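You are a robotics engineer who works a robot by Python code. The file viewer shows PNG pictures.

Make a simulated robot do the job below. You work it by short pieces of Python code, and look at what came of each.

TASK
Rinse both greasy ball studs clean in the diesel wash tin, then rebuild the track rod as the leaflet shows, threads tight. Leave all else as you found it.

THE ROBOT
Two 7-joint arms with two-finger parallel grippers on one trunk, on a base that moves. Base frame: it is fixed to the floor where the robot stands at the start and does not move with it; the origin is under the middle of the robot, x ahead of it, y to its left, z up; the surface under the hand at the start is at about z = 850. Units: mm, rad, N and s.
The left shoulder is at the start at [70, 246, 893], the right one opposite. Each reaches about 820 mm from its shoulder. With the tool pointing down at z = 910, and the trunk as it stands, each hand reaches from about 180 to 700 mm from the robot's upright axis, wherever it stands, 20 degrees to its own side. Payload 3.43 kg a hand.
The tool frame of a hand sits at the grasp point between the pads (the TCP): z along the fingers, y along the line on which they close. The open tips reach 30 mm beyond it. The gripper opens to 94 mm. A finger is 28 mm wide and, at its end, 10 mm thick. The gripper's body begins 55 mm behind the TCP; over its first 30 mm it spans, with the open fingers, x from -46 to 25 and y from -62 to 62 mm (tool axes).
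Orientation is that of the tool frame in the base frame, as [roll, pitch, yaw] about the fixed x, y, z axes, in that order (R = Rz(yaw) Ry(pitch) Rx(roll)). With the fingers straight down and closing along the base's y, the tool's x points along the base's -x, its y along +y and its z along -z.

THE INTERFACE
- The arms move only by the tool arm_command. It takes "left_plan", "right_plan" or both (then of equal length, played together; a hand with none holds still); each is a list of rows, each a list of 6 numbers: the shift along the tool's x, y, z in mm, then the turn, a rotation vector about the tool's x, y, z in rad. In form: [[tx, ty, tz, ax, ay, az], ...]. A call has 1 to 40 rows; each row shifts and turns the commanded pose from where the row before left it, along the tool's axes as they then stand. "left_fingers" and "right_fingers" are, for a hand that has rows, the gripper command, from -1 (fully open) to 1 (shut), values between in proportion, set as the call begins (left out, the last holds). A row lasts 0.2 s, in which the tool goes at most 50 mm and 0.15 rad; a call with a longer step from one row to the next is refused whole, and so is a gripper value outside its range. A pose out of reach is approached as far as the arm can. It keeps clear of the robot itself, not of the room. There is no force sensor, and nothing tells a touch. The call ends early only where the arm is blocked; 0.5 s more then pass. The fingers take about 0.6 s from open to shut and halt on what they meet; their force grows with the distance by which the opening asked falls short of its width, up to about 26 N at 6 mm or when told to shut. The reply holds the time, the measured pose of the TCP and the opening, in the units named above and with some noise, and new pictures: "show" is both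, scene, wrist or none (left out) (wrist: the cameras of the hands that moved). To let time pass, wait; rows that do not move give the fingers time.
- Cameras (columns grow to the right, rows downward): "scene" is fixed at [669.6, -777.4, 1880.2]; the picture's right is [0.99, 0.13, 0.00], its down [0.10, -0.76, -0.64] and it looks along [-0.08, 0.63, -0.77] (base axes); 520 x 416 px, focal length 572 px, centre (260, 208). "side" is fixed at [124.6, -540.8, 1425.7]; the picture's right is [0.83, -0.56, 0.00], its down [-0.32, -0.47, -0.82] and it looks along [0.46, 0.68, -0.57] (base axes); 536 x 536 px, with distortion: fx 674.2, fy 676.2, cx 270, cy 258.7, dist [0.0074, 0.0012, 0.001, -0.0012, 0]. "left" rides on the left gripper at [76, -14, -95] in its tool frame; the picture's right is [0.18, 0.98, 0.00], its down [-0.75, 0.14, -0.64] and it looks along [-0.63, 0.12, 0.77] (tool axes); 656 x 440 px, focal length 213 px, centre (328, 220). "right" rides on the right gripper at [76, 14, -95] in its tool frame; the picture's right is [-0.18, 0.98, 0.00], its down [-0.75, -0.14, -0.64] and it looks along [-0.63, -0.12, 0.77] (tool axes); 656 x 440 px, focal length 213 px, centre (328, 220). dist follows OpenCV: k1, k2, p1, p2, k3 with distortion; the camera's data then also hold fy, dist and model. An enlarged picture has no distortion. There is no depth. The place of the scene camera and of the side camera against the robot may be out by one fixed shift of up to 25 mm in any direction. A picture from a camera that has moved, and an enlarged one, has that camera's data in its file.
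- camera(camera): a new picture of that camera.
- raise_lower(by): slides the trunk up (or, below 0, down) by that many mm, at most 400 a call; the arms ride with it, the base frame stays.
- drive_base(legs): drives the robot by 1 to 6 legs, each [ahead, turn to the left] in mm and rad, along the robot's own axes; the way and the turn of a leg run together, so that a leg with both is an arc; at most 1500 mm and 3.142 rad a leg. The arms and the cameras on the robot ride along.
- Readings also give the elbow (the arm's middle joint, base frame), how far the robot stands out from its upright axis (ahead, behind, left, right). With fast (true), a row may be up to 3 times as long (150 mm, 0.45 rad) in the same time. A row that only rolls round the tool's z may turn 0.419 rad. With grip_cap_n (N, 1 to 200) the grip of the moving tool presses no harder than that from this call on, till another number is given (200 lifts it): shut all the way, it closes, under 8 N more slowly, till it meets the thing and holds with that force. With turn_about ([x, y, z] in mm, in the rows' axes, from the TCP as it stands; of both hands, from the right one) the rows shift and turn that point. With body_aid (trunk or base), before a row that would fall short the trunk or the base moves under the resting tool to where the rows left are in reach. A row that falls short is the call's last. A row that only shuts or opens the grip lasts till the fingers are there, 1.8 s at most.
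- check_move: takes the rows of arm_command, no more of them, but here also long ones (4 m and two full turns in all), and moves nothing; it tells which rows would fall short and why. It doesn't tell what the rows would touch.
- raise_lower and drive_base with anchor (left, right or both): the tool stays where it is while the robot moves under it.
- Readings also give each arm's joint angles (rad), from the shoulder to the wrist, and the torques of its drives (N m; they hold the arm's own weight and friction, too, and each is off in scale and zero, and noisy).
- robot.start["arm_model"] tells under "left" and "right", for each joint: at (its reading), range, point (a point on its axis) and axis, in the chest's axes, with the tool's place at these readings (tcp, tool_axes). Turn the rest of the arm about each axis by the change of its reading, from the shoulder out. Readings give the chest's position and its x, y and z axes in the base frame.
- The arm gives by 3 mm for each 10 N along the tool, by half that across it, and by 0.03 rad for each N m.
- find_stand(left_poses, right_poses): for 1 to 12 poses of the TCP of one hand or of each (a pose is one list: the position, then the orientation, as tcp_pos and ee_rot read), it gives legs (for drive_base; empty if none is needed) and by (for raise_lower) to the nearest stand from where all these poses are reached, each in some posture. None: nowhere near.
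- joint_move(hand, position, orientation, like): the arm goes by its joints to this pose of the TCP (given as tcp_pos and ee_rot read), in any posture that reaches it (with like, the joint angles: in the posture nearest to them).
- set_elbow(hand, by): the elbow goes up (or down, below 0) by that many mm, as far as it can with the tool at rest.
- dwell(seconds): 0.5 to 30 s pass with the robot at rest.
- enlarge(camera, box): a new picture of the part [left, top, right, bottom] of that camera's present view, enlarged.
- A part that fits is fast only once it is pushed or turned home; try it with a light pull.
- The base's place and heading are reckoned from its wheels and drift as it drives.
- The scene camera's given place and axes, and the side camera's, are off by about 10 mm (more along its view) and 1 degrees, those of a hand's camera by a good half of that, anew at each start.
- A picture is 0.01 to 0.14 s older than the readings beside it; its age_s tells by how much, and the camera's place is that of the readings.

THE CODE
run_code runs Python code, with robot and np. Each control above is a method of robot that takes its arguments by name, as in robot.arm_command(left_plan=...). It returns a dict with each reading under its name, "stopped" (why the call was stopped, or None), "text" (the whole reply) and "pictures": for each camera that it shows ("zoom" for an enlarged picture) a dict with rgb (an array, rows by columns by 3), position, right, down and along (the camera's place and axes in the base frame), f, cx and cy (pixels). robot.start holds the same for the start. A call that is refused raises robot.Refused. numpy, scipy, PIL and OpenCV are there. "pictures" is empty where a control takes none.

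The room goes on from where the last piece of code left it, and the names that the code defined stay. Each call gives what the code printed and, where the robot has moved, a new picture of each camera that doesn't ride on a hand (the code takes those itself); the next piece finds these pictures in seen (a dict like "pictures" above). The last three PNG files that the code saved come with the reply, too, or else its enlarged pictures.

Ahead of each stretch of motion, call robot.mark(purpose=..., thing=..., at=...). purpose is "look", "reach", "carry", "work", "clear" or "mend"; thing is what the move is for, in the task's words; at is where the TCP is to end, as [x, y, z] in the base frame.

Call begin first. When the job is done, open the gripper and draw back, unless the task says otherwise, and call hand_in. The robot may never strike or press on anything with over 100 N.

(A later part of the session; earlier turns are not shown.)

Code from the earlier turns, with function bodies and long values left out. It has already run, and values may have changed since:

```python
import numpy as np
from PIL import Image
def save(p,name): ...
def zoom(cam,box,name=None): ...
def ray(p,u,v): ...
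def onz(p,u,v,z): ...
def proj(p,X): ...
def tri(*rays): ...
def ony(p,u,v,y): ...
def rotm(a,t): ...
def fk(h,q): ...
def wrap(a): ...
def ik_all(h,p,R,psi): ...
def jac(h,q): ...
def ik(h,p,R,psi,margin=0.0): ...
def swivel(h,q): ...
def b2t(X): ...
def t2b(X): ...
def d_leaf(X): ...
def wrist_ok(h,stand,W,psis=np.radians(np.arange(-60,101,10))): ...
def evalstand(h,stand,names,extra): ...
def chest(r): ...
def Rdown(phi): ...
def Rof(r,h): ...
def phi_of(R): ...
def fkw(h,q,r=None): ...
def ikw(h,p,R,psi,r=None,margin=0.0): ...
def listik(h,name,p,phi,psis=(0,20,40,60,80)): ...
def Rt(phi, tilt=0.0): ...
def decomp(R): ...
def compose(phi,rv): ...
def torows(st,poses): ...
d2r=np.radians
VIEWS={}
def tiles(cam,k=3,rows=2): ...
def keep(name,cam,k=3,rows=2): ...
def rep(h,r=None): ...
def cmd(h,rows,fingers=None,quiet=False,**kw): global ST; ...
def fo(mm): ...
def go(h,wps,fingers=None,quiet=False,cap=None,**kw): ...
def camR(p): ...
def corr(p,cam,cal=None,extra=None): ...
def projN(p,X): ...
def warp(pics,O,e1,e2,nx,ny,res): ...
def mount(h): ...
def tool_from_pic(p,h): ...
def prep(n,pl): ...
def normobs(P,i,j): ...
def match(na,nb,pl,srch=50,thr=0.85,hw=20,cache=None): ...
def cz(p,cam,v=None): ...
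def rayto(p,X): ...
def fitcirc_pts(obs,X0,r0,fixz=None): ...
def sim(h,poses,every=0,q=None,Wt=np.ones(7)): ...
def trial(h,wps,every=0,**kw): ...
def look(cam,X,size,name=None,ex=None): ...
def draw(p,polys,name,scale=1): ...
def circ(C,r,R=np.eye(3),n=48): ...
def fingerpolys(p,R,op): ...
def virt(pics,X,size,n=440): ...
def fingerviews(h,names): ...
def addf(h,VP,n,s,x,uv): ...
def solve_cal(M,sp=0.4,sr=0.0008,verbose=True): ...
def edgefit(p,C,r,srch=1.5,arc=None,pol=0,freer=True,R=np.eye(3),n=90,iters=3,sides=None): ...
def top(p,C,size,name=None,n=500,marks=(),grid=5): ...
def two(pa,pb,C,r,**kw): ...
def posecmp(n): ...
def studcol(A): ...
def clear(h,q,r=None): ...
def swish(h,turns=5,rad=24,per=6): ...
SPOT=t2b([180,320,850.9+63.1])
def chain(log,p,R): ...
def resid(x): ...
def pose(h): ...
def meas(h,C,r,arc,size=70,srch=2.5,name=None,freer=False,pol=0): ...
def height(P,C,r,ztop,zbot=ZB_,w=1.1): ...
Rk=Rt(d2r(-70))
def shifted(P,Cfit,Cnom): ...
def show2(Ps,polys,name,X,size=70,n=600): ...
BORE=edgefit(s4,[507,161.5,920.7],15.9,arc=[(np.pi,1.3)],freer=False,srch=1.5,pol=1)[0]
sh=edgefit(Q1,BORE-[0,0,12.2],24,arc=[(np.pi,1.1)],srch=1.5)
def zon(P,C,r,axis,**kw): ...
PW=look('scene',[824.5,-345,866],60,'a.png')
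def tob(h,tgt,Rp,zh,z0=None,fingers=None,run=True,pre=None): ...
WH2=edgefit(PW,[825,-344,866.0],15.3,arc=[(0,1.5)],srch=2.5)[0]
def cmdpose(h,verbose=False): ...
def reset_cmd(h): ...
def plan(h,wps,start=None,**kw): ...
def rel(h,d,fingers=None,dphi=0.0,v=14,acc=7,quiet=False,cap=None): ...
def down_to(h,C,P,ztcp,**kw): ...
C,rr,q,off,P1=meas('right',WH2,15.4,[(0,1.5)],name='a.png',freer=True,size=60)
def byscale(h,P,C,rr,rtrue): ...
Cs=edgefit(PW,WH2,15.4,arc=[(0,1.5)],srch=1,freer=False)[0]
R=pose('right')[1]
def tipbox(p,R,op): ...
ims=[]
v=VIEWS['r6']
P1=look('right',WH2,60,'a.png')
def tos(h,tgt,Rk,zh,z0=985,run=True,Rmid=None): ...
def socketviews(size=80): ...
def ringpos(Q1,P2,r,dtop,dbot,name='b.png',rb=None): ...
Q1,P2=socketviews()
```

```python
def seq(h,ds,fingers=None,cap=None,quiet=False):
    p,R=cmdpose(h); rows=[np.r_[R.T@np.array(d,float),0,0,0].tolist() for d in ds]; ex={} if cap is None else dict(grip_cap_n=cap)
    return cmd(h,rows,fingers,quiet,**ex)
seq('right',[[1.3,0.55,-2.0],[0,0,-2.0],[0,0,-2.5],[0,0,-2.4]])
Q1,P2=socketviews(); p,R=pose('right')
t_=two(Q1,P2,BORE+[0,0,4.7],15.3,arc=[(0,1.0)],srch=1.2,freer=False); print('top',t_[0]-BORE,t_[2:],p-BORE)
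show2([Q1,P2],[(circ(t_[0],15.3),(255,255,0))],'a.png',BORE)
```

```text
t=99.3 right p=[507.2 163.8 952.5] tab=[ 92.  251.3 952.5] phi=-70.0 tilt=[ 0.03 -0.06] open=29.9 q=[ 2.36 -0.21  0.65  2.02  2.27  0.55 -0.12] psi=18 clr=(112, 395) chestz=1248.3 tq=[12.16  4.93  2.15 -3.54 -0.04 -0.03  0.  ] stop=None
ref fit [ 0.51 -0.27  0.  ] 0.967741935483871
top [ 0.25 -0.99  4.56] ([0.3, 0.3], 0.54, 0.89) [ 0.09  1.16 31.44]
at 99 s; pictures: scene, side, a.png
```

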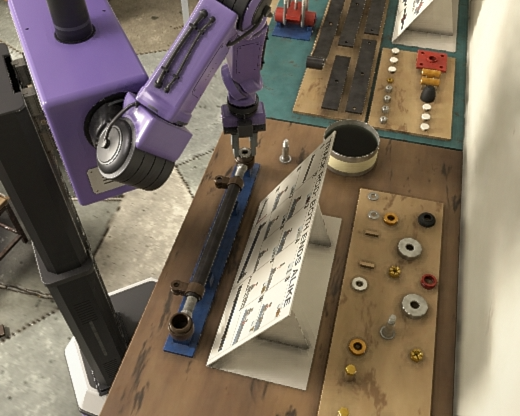

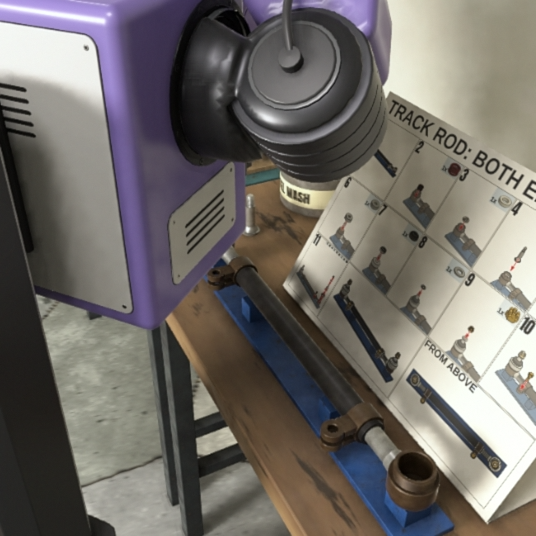

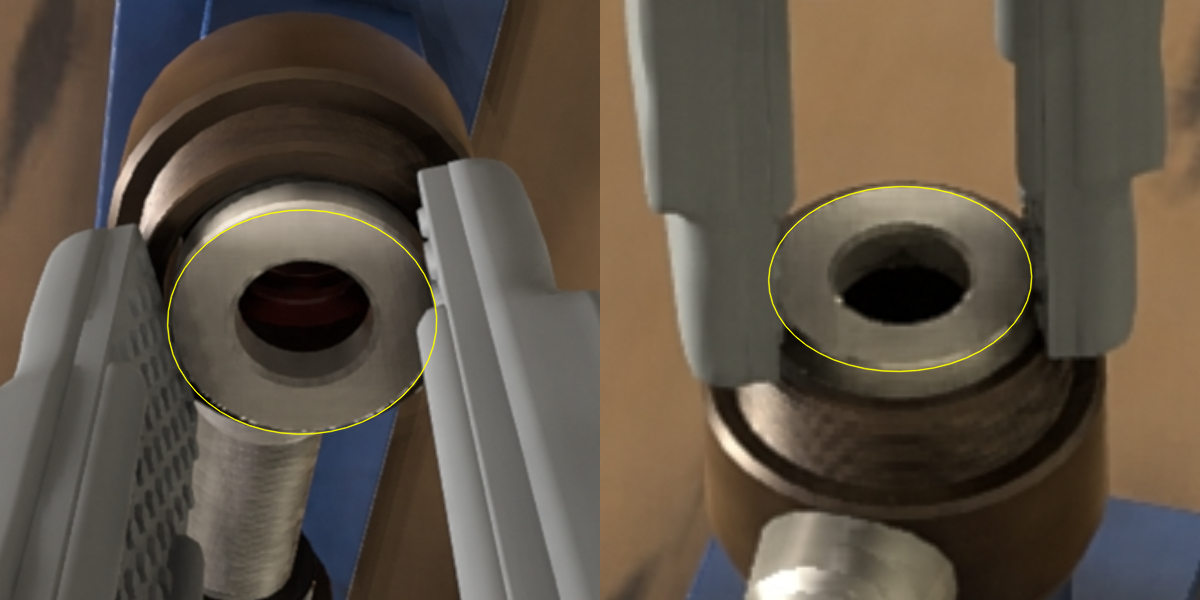

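```python
robot.mark(purpose='clear',thing='white seat',at=[507.2,162.2,1000])
cmd('right',[[0,0,0,0,0,0]],fingers=fo(40))
Q1,P2=socketviews(); show2([Q1,P2],[],'a.png',BORE)
print('seat hole',zon(Q1,BORE-[0,0,11],7.75,BORE,arc=[(np.pi,1.2)],srch=2),'outer',zon(Q1,BORE-[0,0,11],15.3,BORE,arc=[(0,0.9)],srch=2))
```

```text
t=99.9 right p=[507.4 164.  952.3] tab=[ 92.1 251.5 952.3] phi=-70.0 tilt=[ 0.03 -0.06] open=39.8 q=[ 2.36 -0.21  0.65  2.02  2.27  0.55 -0.11] psi=18 clr=(113, 395) chestz=1248.3 tq=[13.11  4.58  2.27 -3.02  0.04 -0.06 -0.04] stop=None
ref fit [ 0.51 -0.29  0.  ] 0.9354838709677419
seat hole (910.13, array([0.41, 0.02]), 1.0) outer (910.6, array([0.44, 0.02]), 0.96)
at 100 s; pictures: scene, side, a.png
```

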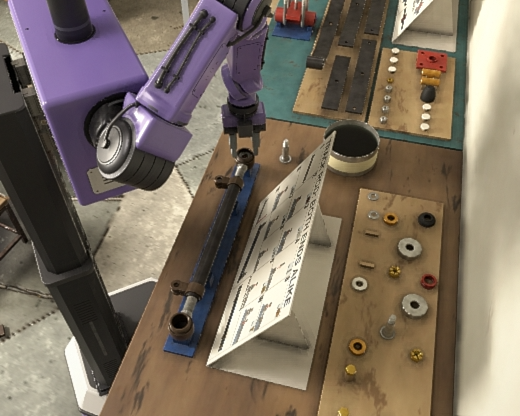

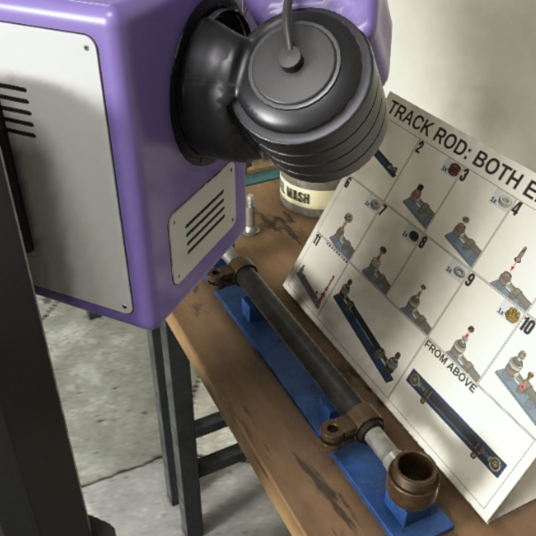

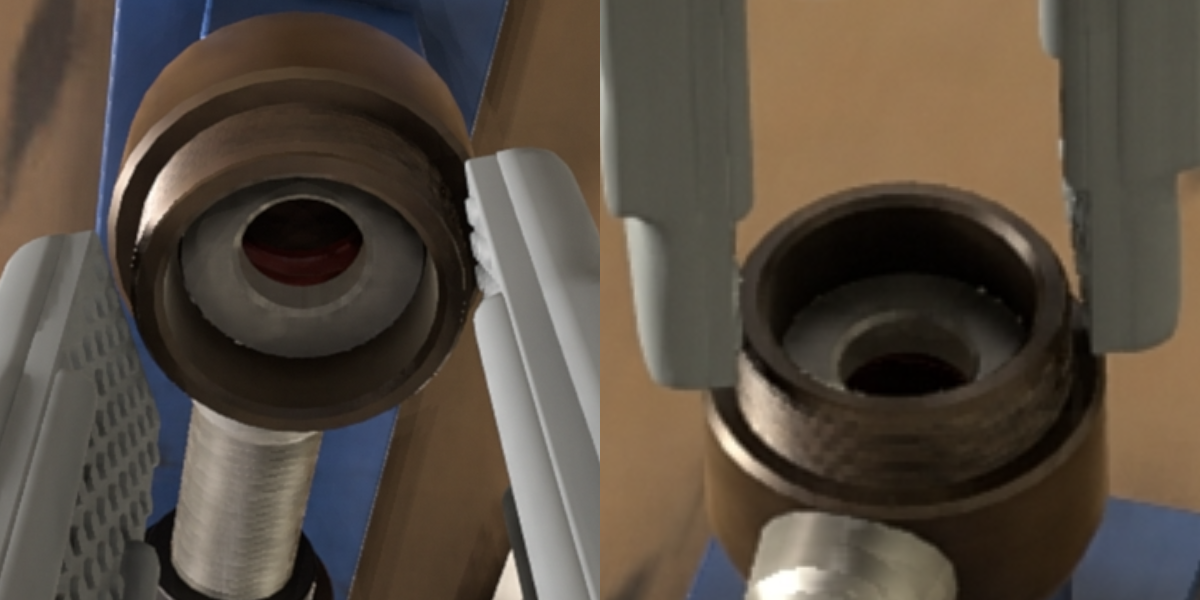

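```python
Ps=look('scene',SPOT-[0,0,30],70)
a=edgefit(Ps,[600.5,221,853.6],14.7,arc=[(np.pi,1.6)],srch=3,freer=False); b=edgefit(Ps,[a[0][0],a[0][1],913.6],4.3,srch=2,freer=True); print(a,b)
STB=np.r_[a[0][:2],913.7]; show2([Ps],[(circ(a[0],14.7),(0,255,255)),(circ(b[0],b[1]),(0,255,255))],'b.png',SPOT-[0,0,30],100)
p,R=cmdpose('right')
robot.mark(purpose='reach',thing='rinsed ball stud for the left end',at=[STB[0],STB[1],929])
go('right',[(p+[0,0,22],None),(np.r_[STB[:2],975],Rk),(np.r_[STB[:2],945],Rk)],blend=8,vend=9,v=35)
C,rr,q,off,P1=meas('right',[STB[0],STB[1],853.6],14.7,[(np.pi/2,0.6),(-np.pi/2,0.6)],size=100); print(C,rr,q,off)
C2=edgefit(P1,STB,4.3,srch=2); print(C2); draw(P1,[(circ(C,14.7),(0,255,255)),(circ(C2[0],C2[1]),(0,255,255))],'a.png')
```

```text
(array([600.97, 222.12, 853.6 ]), 14.7, 0.8) (array([600.83, 223.87, 913.6 ]), np.float64(4.545373649622096), 0.7888888888888889)
t=101.9 right p=[600.6 221.5 944.9] tab=[178.1 319.4 944.9] phi=-70.0 tilt=[ 0.03 -0.06] open=39.8 q=[ 2.13 -0.13  0.59  1.63  2.23  0.8  -0.45] psi=25 clr=(129, 347) chestz=1247.3 tq=[16.12  2.93  3.26 -4.07 -0.08 -0.11 -0.03] stop=None
[601.35 222.59 853.6 ] 14.7 0.6176470588235294 [-0.3   0.88 90.2 ]
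(array([601.53, 221.46, 913.7 ]), np.float64(4.556977465520799), 0.9888888888888889)
at 102 s; pictures: scene, side, b.png, a.png
```

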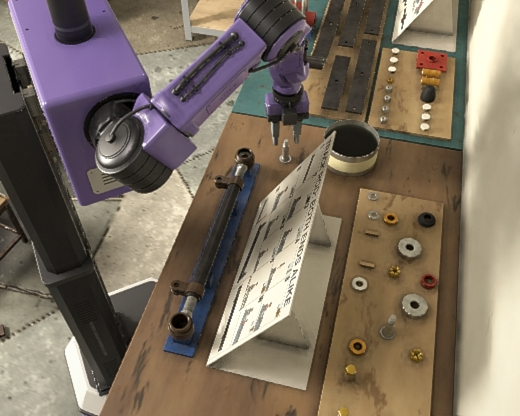

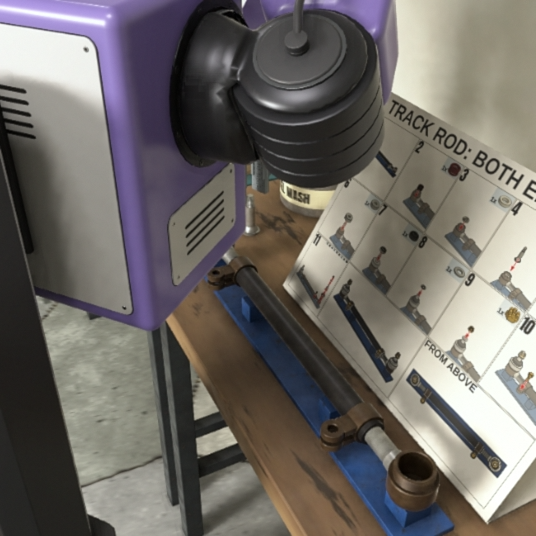

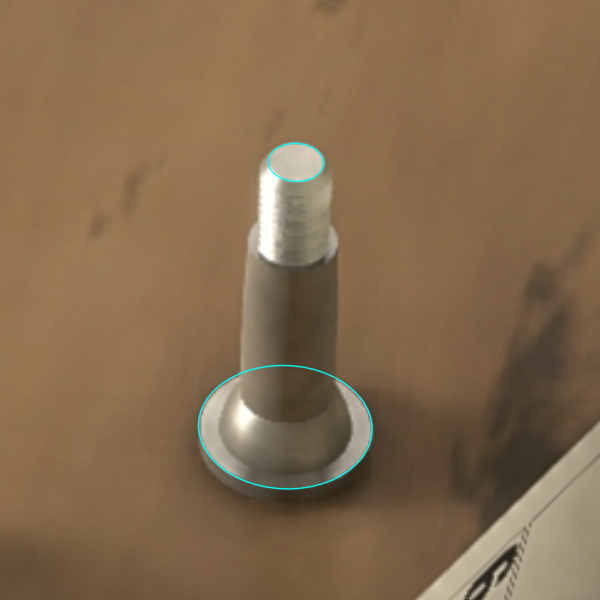

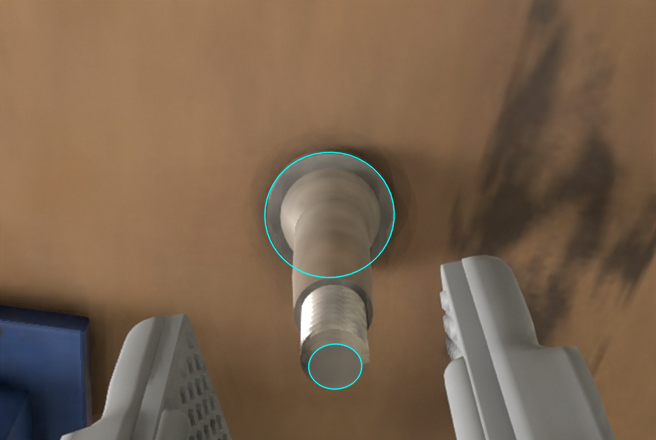

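```python
down_to('right',np.r_[601.4,222.2,914.5],P1,930.5,v=10,acc=6)
r=cmd('right',[[0,0,0,0,0,0]],fingers=1)
p,R=cmdpose('right'); zg=pose('right')[0][2]-850.6; print('base below tcp',zg)
robot.mark(purpose='carry',thing='ball stud into the left socket',at=[507.2,162.2,910.7+zg])
go('right',[(np.r_[p[:2],940+zg],None),(BORE+[1,0,18+zg],Rk),(BORE+[1,0,8+zg],Rk)],blend=7,vend=8,v=35)
Q1,P2=socketviews(90); p,R=pose('right')
a=two(Q1,P2,p-[0,0,zg-0.5],14.7,arc=[(np.pi,1.1)],srch=2,freer=False); print('base',a[0]-BORE,a[2:],p-BORE)
b=two(Q1,P2,a[0]+[0,0,3],14.7,arc=[(1.2,0.4),(-1.2,0.4)],srch=1,freer=True); print('flange top',b[0]-BORE,b[1:])
show2([Q1,P2],[(circ(BORE,16),(0,255,0)),(circ(a[0],14.7),(0,255,255))],'a.png',a[0]+[0,0,5])
```

```text
move [  1.09  -0.92 -13.99]
t=102.9 right p=[601.3 222.4 929.9] tab=[178.7 320.3 929.9] phi=-70.0 tilt=[ 0.03 -0.06] open=39.8 q=[ 2.1  -0.14  0.57  1.61  2.22  0.78 -0.43] psi=25 clr=(126, 345) chestz=1247.3 tq=[16.47  2.88  3.29 -3.89 -0.14 -0.09  0.  ] stop=None
t=103.5 right p=[601.2 222.4 930.4] tab=[178.6 320.3 930.4] phi=-70.0 tilt=[ 0.03 -0.06] open=10.9 q=[ 2.1  -0.14  0.58  1.61  2.22  0.78 -0.43] psi=25 clr=(126, 345) chestz=1247.3 tq=[16.16  4.    3.52 -4.46  0.01 -0.05 -0.03] stop=None
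base below tcp 80.47666246029416
t=105.8 right p=[ 508.2  162.7 1009.7] tab=[  93.1  250.3 1009.7] phi=-70.0 tilt=[ 0.03 -0.06] open=10.9 q=[ 2.48 -0.08  0.73  2.07  2.26  0.72 -0.2 ] psi=22 clr=(128, 387) chestz=1246.7 tq=[12.2   4.32  2.91 -4.25  0.01 -0.12 -0.09] stop=None
ref fit [0.7  0.97 0.  ] 1.0
base [0.76 0.51 8.93] ([0.0, 0.0], 1.0, 1.0) [ 1.09  1.24 89.11]
flange top [ 0.85  0.64 11.92] (np.float64(14.64), [0.0, 0.0], 0.59, 1.0)
at 106 s; pictures: scene, side, a.png
```

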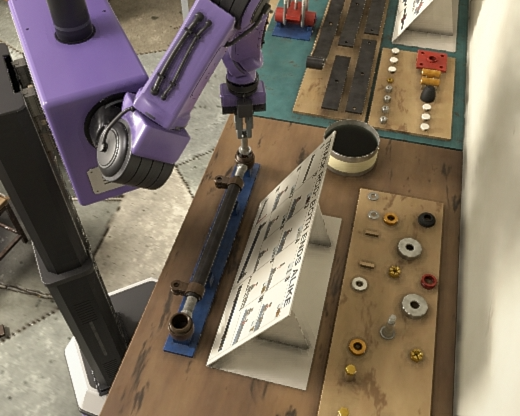

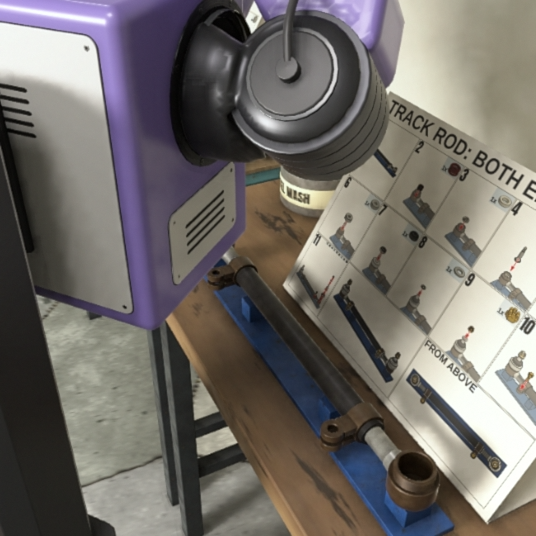

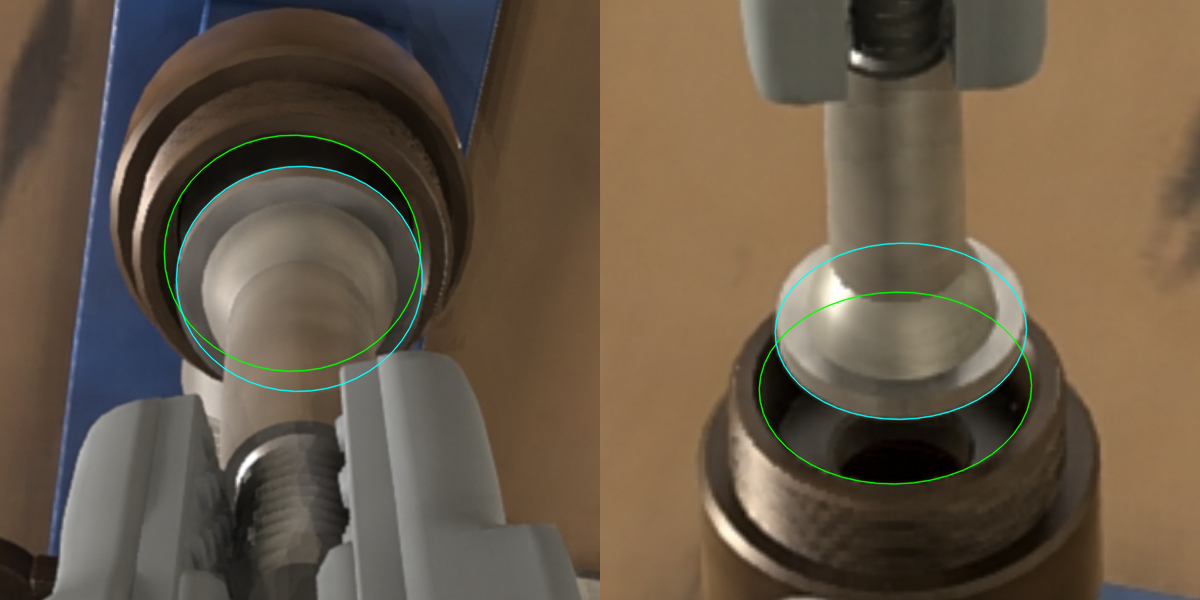

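```python
seq('right',[[-0.75,-0.3,-3.5],[0,0,-5],[0,0,-5],[0,0,-4],[0,0,-2.2]])
Q1,P2=socketviews(90); show2([Q1,P2],[],'a.png',BORE+[0,0,10],90); cmdpose('right',True)
robot.mark(purpose='clear',thing='ball stud',at=[507.2,162.2,1030])
cmd('right',[[0,0,0,0,0,0]],fingers=fo(44))
Q1,P2=socketviews(130); P2=look('scene',BORE+[0,0,25],60)
a=two(Q1,P2,BORE+[0,0,54.3],4.55,srch=2,freer=False); print('stud top',a[0]-BORE,a[2:])
show2([Q1,P2],[(circ(a[0],4.55),(0,255,255))],'b.png',BORE+[0,0,25],90)
```

```text
t=107.2 right p=[506.8 162.1 991.8] tab=[ 91.8 249.6 991.8] phi=-70.0 tilt=[ 0.15 -0.06] open=10.9 q=[ 2.44 -0.11  0.71  2.06  2.25  0.67 -0.15] psi=21 clr=(120, 385) chestz=1248.3 tq=[10.49  3.05  2.34 -2.77  0.04 -0.16 -0.04] stop=None
ref fit [ 0.68 -0.17  0.  ] 1.0
actual-cmd [ 0.19 -0.37  2.66] [ 0.24 -1.67 -2.21]
t=107.7 right p=[506.4 163.1 988.9] tab=[ 91.2 250.5 988.9] phi=-70.0 tilt=[ 0.03 -0.06] open=43.8 q=[ 2.43 -0.12  0.71  2.06  2.25  0.66 -0.15] psi=21 clr=(121, 386) chestz=1248.0 tq=[12.85  4.13  2.67 -3.43 -0.06 -0.11 -0.03] stop=None
ref fit [-0.19  1.    0.  ] 1.0
stud top [-0.57  0.03 55.35] ([0.1, 0.1], 0.73, 0.82)
at 108 s; pictures: scene, side, a.png, b.png
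```

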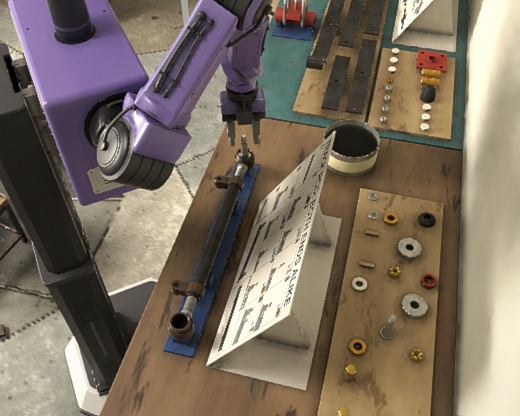

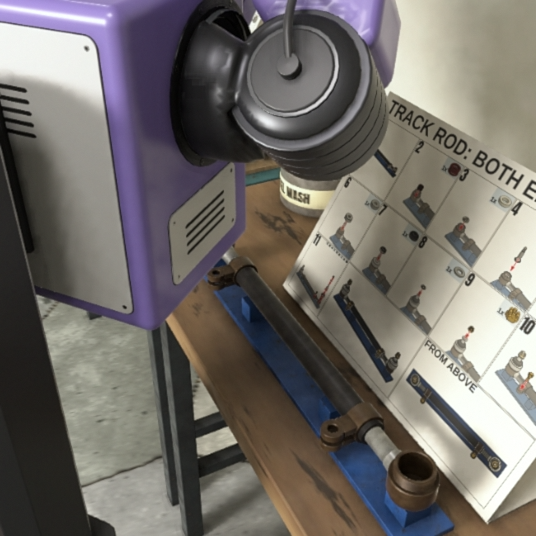

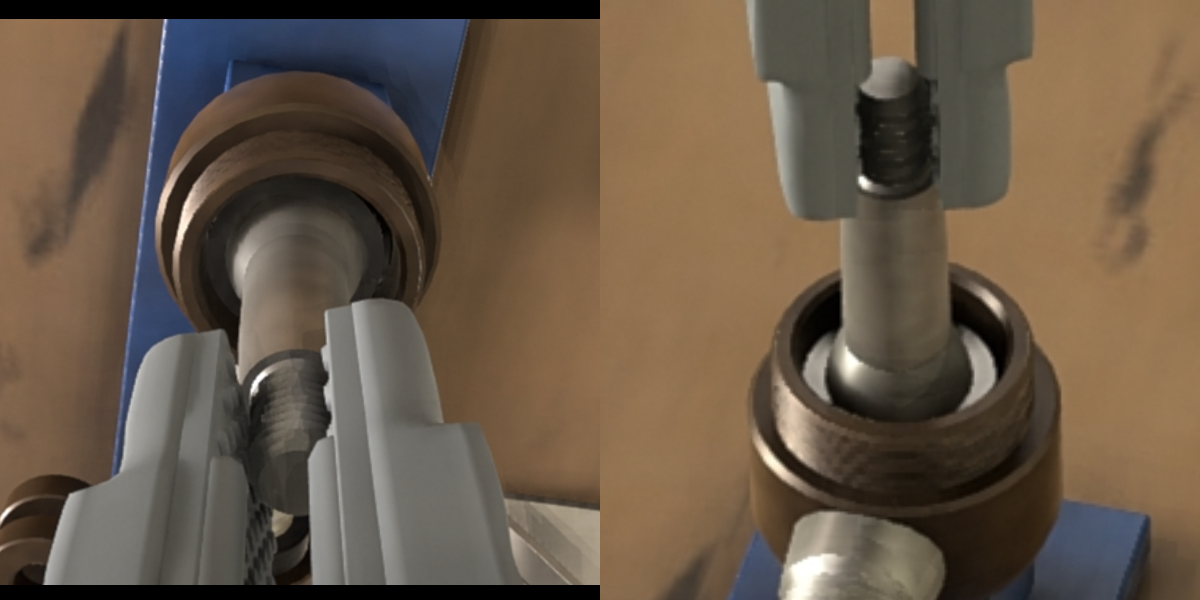

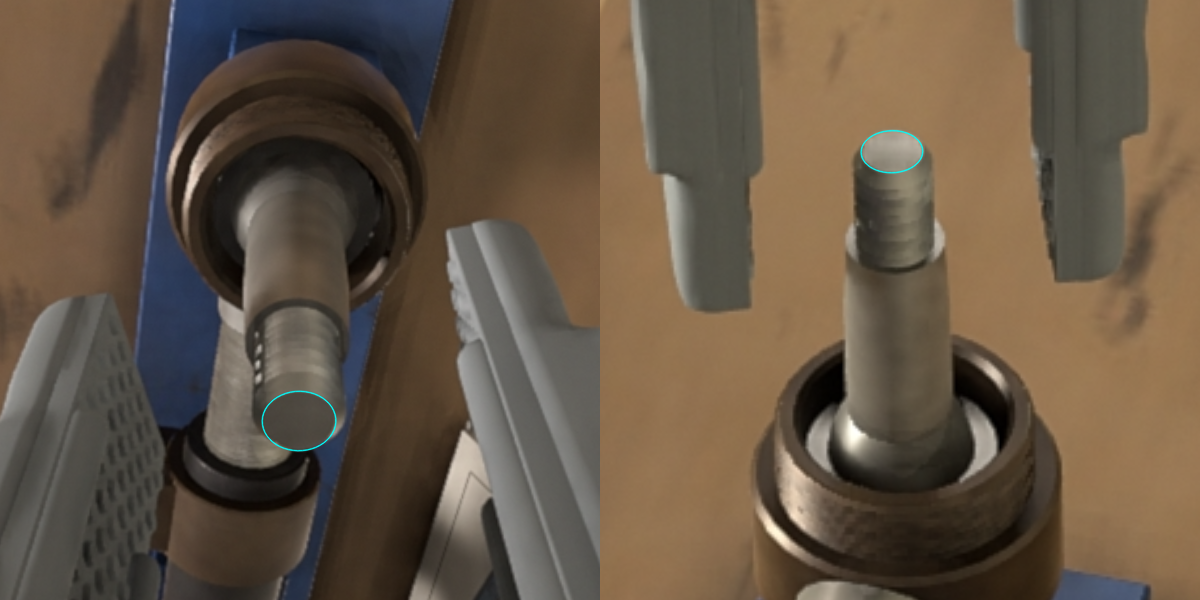

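```python
STOP=a[0].copy()
OR2=np.array([783.9,-279.8,869.2])
robot.mark(purpose='reach',thing='orange upper seat for the left end',at=[OR2[0],OR2[1],895])
tob('right',OR2,Rt(d2r(-48)),915,z0=1030)
C,rr,q,off,P1=meas('right',OR2,15.35,[(0,1.5)],name='a.png',freer=True,size=60); print(C,rr,q,off,pose('right')[0]); hh=height(P1,C,15.3,869); print(hh)
```

```text
sim 21 [ 418. -158.  915.] psi 35 [ 2.76  1.04 -0.48  1.83  1.85  0.75 -1.84] (51, 129) err 0.0
  worst clear [41, 108] limit margin 0.03
  22 rows; every row is in reach
t=112.9 right p=[ 783.7 -280.1  914.1] tab=[ 417.6 -157.9  914.1] phi=-48.2 tilt=[-0.03 -0.11] open=43.8 q=[ 2.65  0.92 -0.47  1.84  2.08  0.63 -1.92] psi=25 clr=(53, 130) chestz=1245.5 tq=[ 10.29 -11.62   3.1   -3.01   0.07  -0.13  -0.07] stop=None
[ 783.69 -279.95  869.2 ] 15.314266066085473 1.0 [ 0.27 -0.32 45.03] [ 783.54 -279.71  913.71]
(array([ 783.79, -280.17,  868.79]), np.float64(15.36), np.float64(8.59), 1.0, 1.0)
at 113 s; pictures: scene, side, a.png
```

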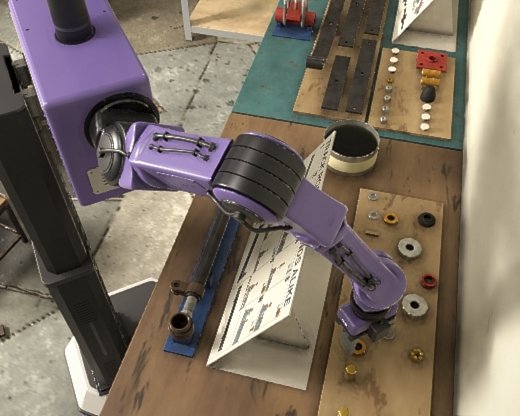

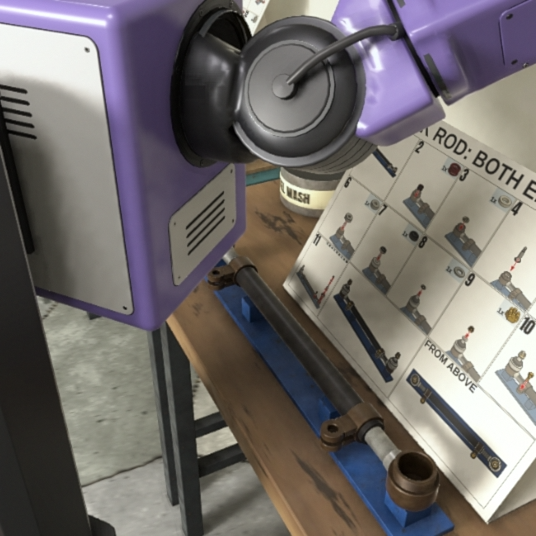

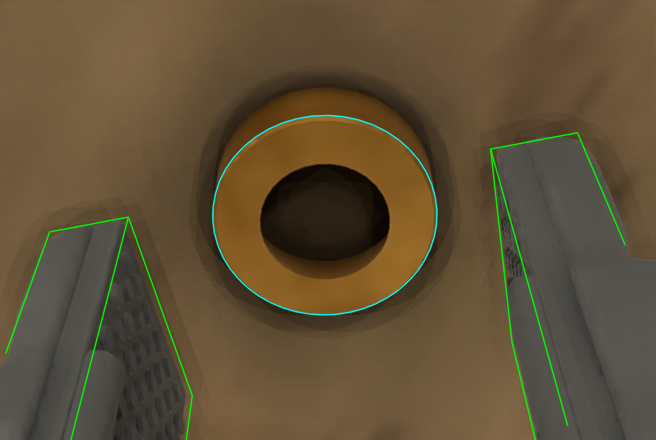

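```python
down_to('right',C,P1,895.4)
C,rr,q,off,P1=meas('right',OR2,15.35,[(0,1.5)],freer=True,size=60); print(C,rr,q,off,pose('right')[0],byscale('right',P1,C,rr,15.35))
r=cmd('right',[[0,float(np.clip(off[1],-1.5,1.5)),0,0,0,0],[0,0,0,0,0,0]],fingers=1)
look('right',OR2,60,'a.png')
robot.mark(purpose='carry',thing='orange upper seat over the left stud into the socket',at=[507.2,162.2,953])
tos('right',BORE+[0.3,0,0],Rk,1018)
def socketviews(size=80,zc=5,ssz=60):
    P0=look('right',BORE-[0,0,5],80); f=edgefit(P0,sh[0],sh[1],arc=[(np.pi,1.1)],srch=2.2,freer=False); print('ref fit',f[0]-sh[0],f[2])
    P1=look('right',BORE+[0,0,zc],size); P2=look('scene',BORE+[0,0,zc],ssz)
    return shifted(P1,f[0],sh[0]),P2
Q1,P2=socketviews(70,62); bt,tp=ringpos(Q1,P2,15.35,26,35)
```

```text
move [ -0.5    0.24 -18.31]
t=113.8 right p=[ 783.4 -279.8  896.6] tab=[ 417.3 -157.6  896.6] phi=-48.2 tilt=[-0.03 -0.11] open=43.8 q=[ 2.58  0.95 -0.43  1.81  2.06  0.61 -1.89] psi=25 clr=(46, 130) chestz=1245.5 tq=[ 10.81 -10.33   3.32  -3.    -0.04   0.02  -0.16] stop=None
[ 782.51 -279.79  869.2 ] 15.242740237549151 1.0 [ 0.23  0.12 26.85] [ 783.01 -279.46  895.84] [-0.29  0.03 27.65]
t=114.6 right p=[ 783.5 -279.9  896.8] tab=[ 417.4 -157.7  896.8] phi=-48.2 tilt=[-0.03 -0.11] open=29.8 q=[ 2.58  0.95 -0.43  1.81  2.06  0.61 -1.89] psi=25 clr=(47, 129) chestz=1245.5 tq=[  9.9  -10.25   3.08  -2.84   0.03  -0.03  -0.14] stop=None
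  sim 22 [  92.  250. 1018.] psi 9 [ 2.63 -0.21  0.67  2.08  2.67  0.64 -0.48] (130, 440) err 0.0
  worst clear [41, 108] limit margin 0.13
  23 rows; every row is in reach
t=119.7 right p=[ 508.1  163.6 1017. ] tab=[  92.9  251.2 1017. ] phi=-70.1 tilt=[-0.15  0.  ] open=29.8 q=[ 2.51 -0.09  0.73  2.07  2.34  0.71 -0.26] psi=20 clr=(129, 394) chestz=1248.0 tq=[12.19  5.4   2.52 -3.93 -0.07 -0.06 -0.03] stop=None
ref fit [0.31 0.33 0.  ] 1.0
bottom [ 0.26  0.48 59.06] ([0.1, 0.1], 0.96, 0.86) top [ 0.15  0.44 68.04] ([0.2, 0.2], 0.82, 0.64) tcp [ 1.31  0.94 95.98]
at 120 s; pictures: scene, side, a.png, b.png
```

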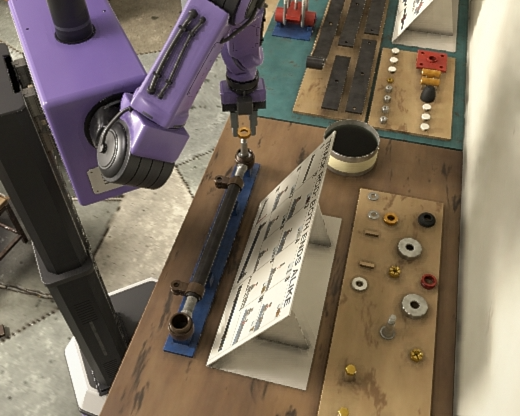

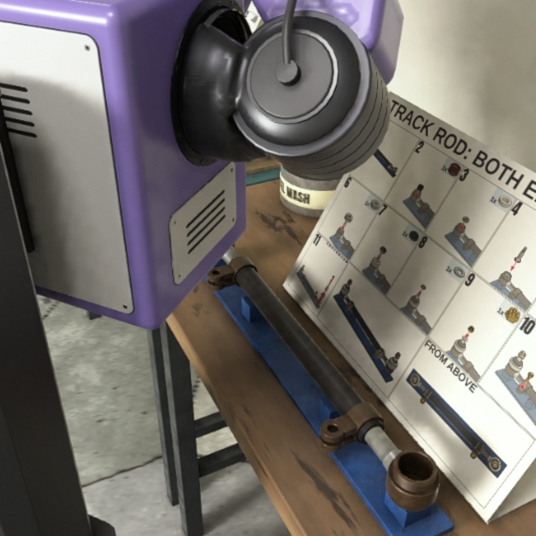

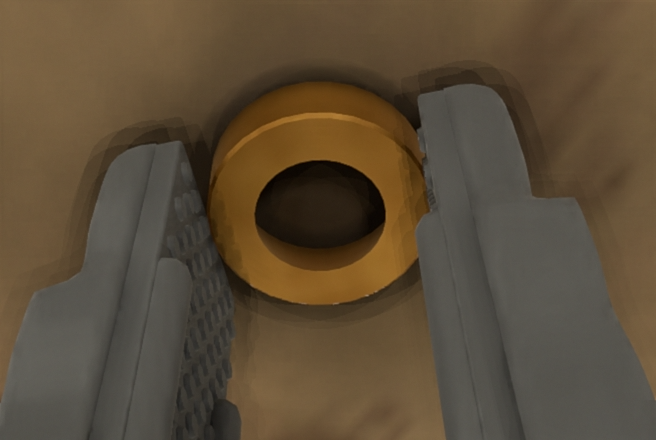

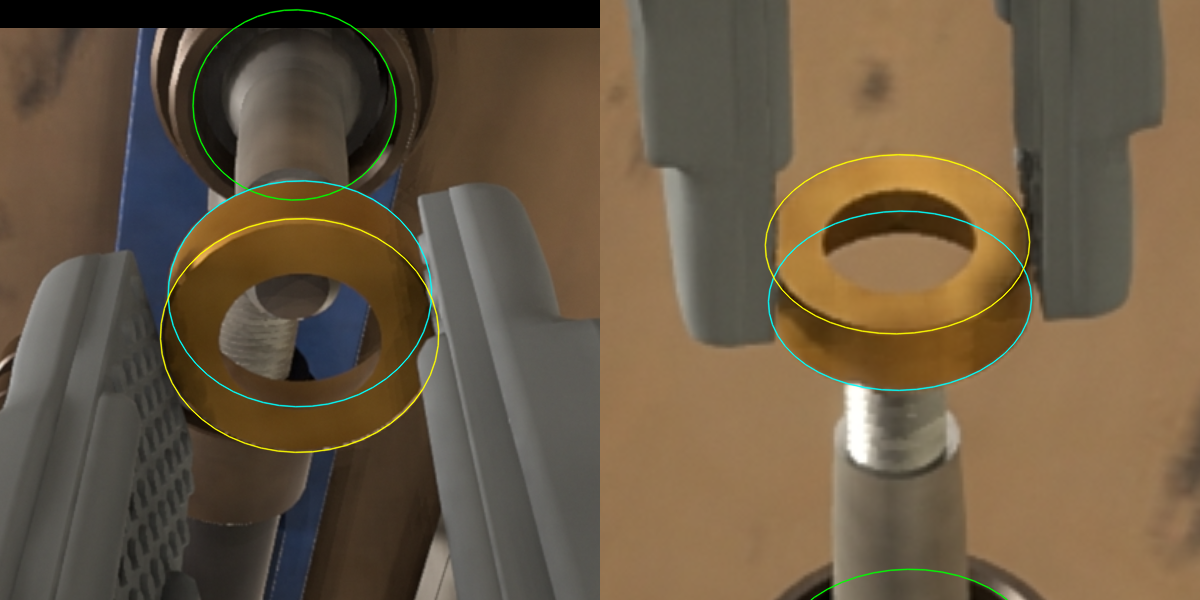

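```python
seq('right',[[-0.6,-0.4,-3],[0,0,-7],[0,0,-11],[0,0,-13],[0,0,-11],[0,0,-6],[0,0,-2.5]])
Q1,P2=socketviews(80,8); bt,tp=ringpos(Q1,P2,15.35,27.5,36.5,'a.png')
```

```text
t=121.4 right p=[506.8 162.8 964.2] tab=[ 91.7 250.3 964.2] phi=-70.1 tilt=[-0.15 -0.11] open=29.8 q=[ 2.39 -0.18  0.67  2.04  2.26  0.58 -0.12] psi=20 clr=(113, 390) chestz=1248.2 tq=[12.21  5.18  2.72 -3.38 -0.09 -0.04 -0.02] stop=None
ref fit [-0.26  0.92  0.  ] 1.0
bottom [-1.29 -1.11  6.45] ([0.0, 0.0], 1.0, 0.64) top [-2.16 -0.19 16.7 ] ([0.7, 0.7], 0.57, 0.32) tcp [-0.76 -0.37 43.75]
at 121 s; pictures: scene, side, a.png
```

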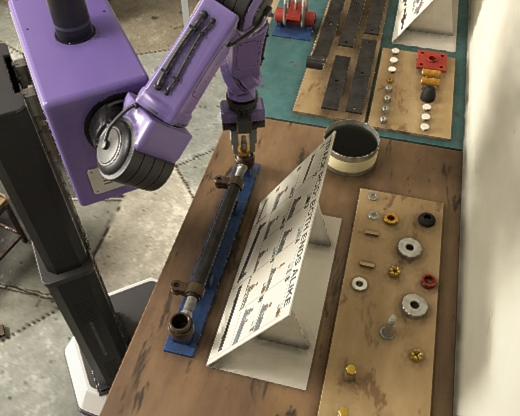

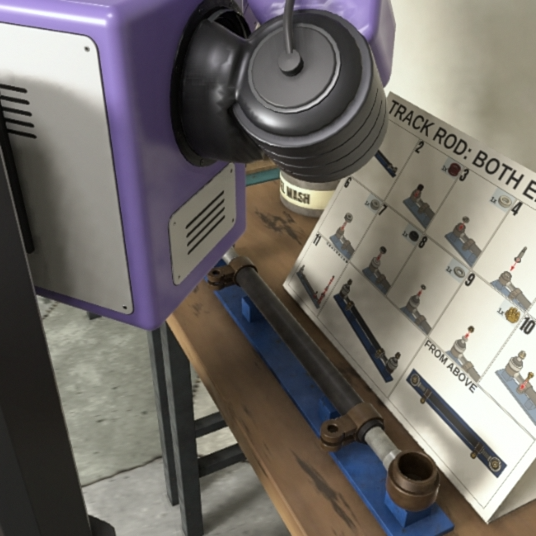

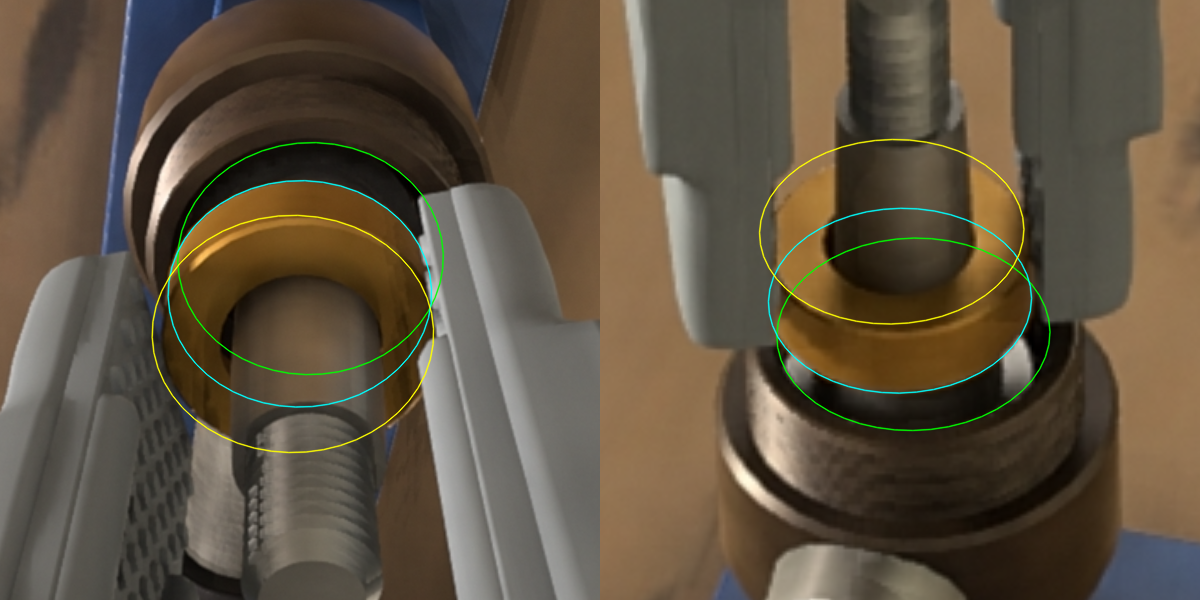

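```python
seq('right',[[1.2,1.1,-1.5],[0,0,-2.0],[0,0,-2.8],[0,0,-2.8],[0,0,-2.3]])
Q1,P2=socketviews(80,5); cmdpose('right',True); show2([Q1,P2],[(circ(BORE+[0,0,4],15.35),(0,255,255))],'a.png',BORE)
```

```text
t=122.8 right p=[507.9 162.8 953.1] tab=[ 92.8 250.4 953.1] phi=-70.0 tilt=[-0.21 -0.  ] open=29.8 q=[ 2.35 -0.2   0.65  2.03  2.25  0.56 -0.1 ] psi=19 clr=(111, 390) chestz=1248.2 tq=[12.57  4.55  2.38 -3.03 -0.03 -0.01  0.  ] stop=None
ref fit [0.73 0.45 0.  ] 0.9354838709677419
actual-cmd [-0.06 -0.57 -0.34] [ 1.01  2.67 -0.27]
at 123 s; pictures: scene, side, a.png
```

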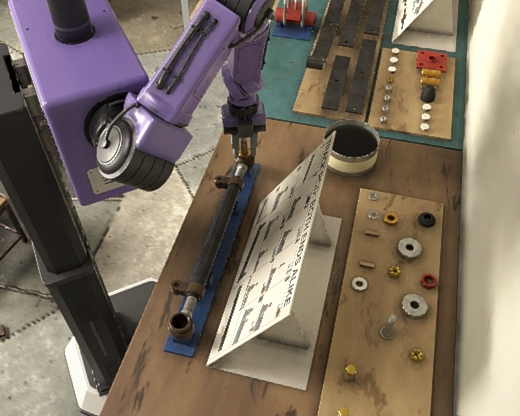

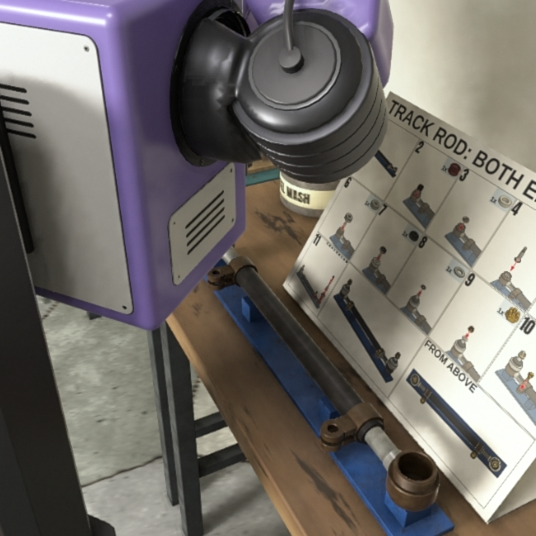

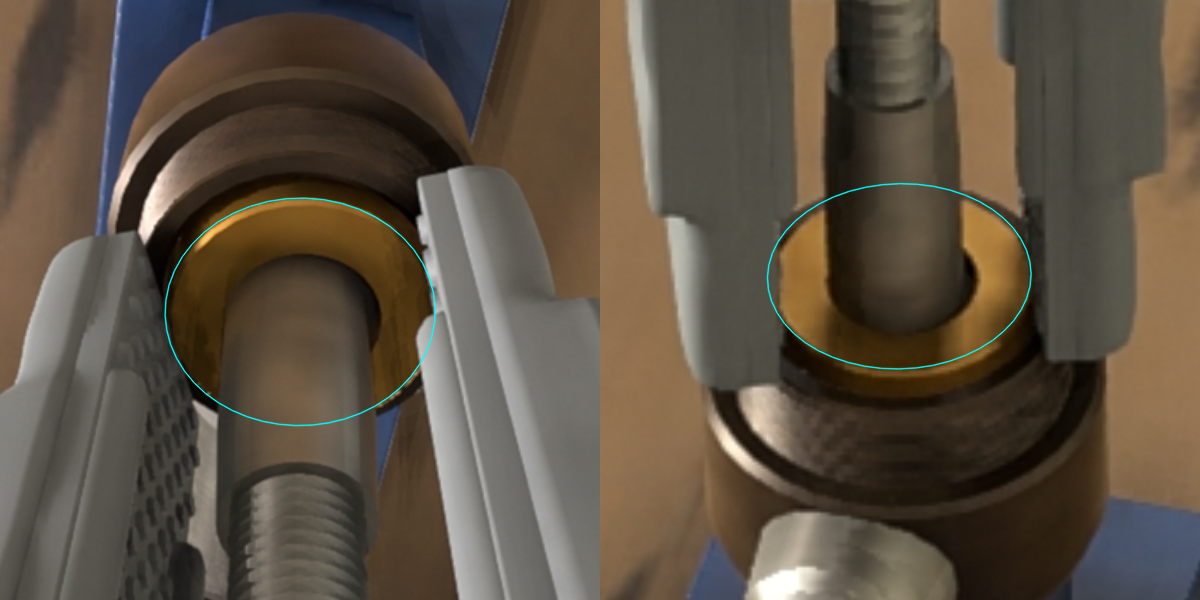

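```python
robot.mark(purpose='clear',thing='orange upper seat',at=[507.2,162.2,1030])
cmd('right',[[0,0,0,0,0,0]],fingers=fo(44))
Q1,P2=socketviews(110,20); 
print('ring near edge',zon(Q1,BORE+[0,0,3],15.35,BORE,arc=[(np.pi,1.0)],srch=1.5),zon(P2,BORE+[0,0,3],15.35,BORE,arc=[(np.pi,1.0)],srch=1.5))
a=two(Q1,P2,BORE+[0,0,55.3],4.55,srch=2,freer=False); print('stud top',a[0]-BORE,a[2:])
show2([Q1,P2],[(circ(a[0],4.55),(0,255,255))],'a.png',BORE+[0,0,22],90)
CAP2=np.array([896.6,-179.0,874.]); PCs=look('scene',CAP2,70,'b.png')
v=VIEWS['r2']; w=VIEWS['r6']; 
Image.fromarray(np.hstack([virt([cz(t,'right','r2') for t in v['tiles']],CAP2-[0,0,5],80,500)['rgb'],virt([cz(t,'right','r6') for t in w['tiles']],t2b([484,-290,868]),70,500)['rgb']])).save('c.png')
```

```text
t=123.4 right p=[507.9 163.  953. ] tab=[ 92.7 250.6 953. ] phi=-70.0 tilt=[-0.21 -0.  ] open=43.5 q=[ 2.35 -0.2   0.65  2.02  2.25  0.56 -0.1 ] psi=19 clr=(111, 390) chestz=1248.2 tq=[12.74  4.83  2.48 -3.2  -0.01 -0.06 -0.06] stop=None
ref fit [0.81 0.44 0.  ] 1.0
ring near edge (924.4, array([0.1, 0. ]), 1.0) (923.36, array([0.56, 0.09]), 0.36)
stud top [ 0.78 -1.31 54.96] ([1.3, 1.3], 0.76, 0.44)
at 123 s; pictures: scene, side, a.png, b.png, c.png
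```

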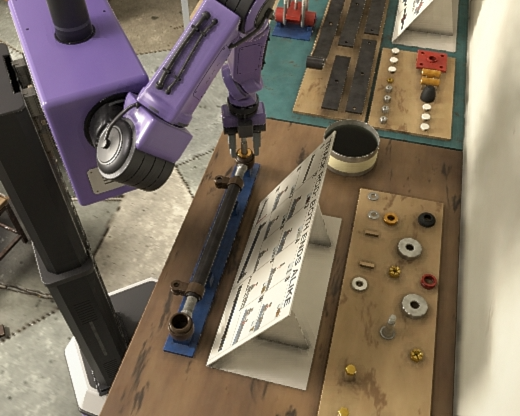

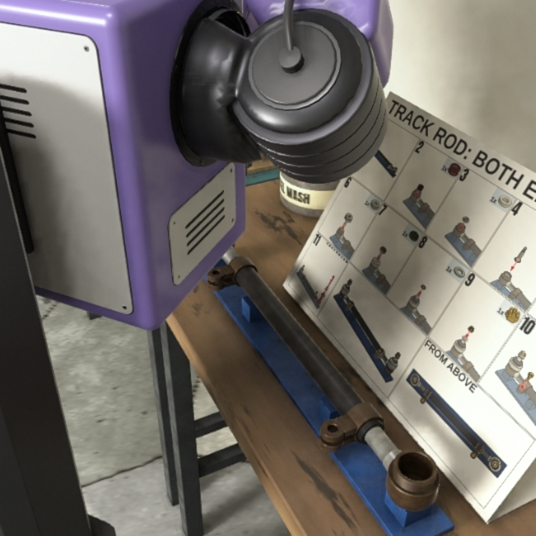

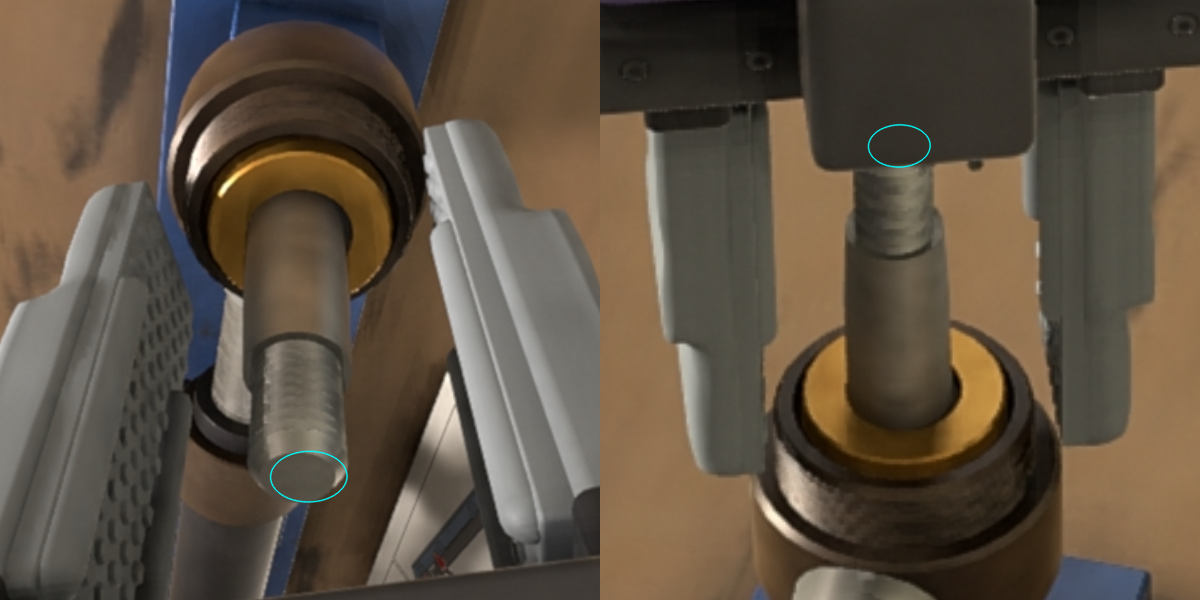

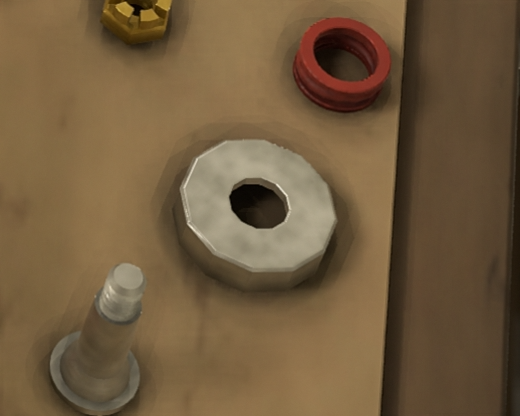

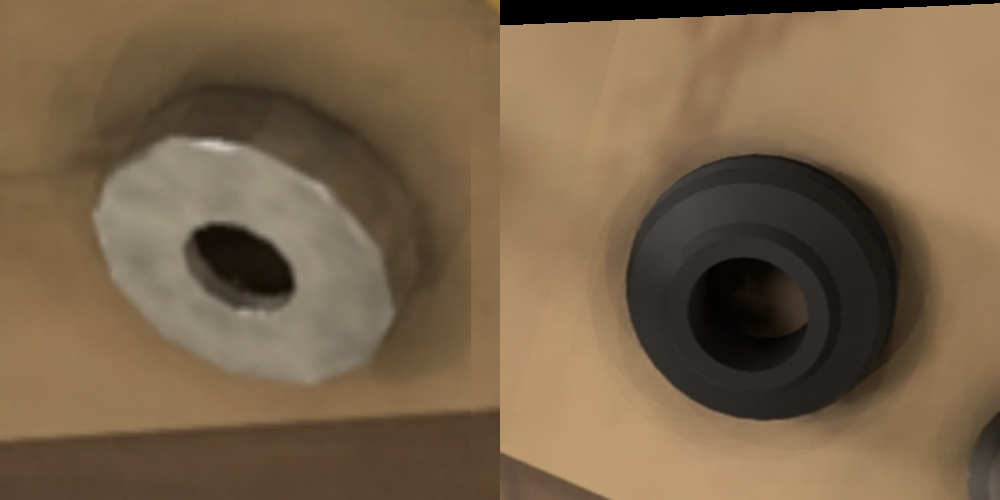

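```python
robot.mark(purpose='reach',thing='screw cap for the left end',at=[CAP2[0],CAP2[1],894])
tob('right',CAP2,Rt(d2r(-46.1)),920,z0=1030,fingers=fo(66))
P1=look('right',CAP2,85,'a.png'); pp,Rr=tool_from_pic(P1['raw'],'right'); print(pose('right')[0],pp)
Image.fromarray(top(P1,CAP2+[0,0,2],70,n=700)).save('b.png')
```

```text
sim 20 [518. -44. 920.] psi 37 [ 2.11  0.89  0.22  1.35  2.    0.98 -1.98] (114, 29) err 0.0
  worst clear [54, 29] limit margin 0.22
  21 rows; every row is in reach
t=128.2 right p=[ 895.1 -177.7  918.9] tab=[516.5 -43.4 918.9] phi=-46.4 tilt=[0.03 0.  ] open=65.3 q=[ 2.11  0.89  0.22  1.36  2.    0.98 -1.97] psi=37 clr=(114, 30) chestz=1249.2 tq=[15.75 -5.32  4.47 -3.7  -0.08 -0.03 -0.03] stop=None
[ 895.57 -178.02  919.25] [ 895.75 -178.16  918.96]
at 128 s; pictures: scene, side, a.png, b.png
```

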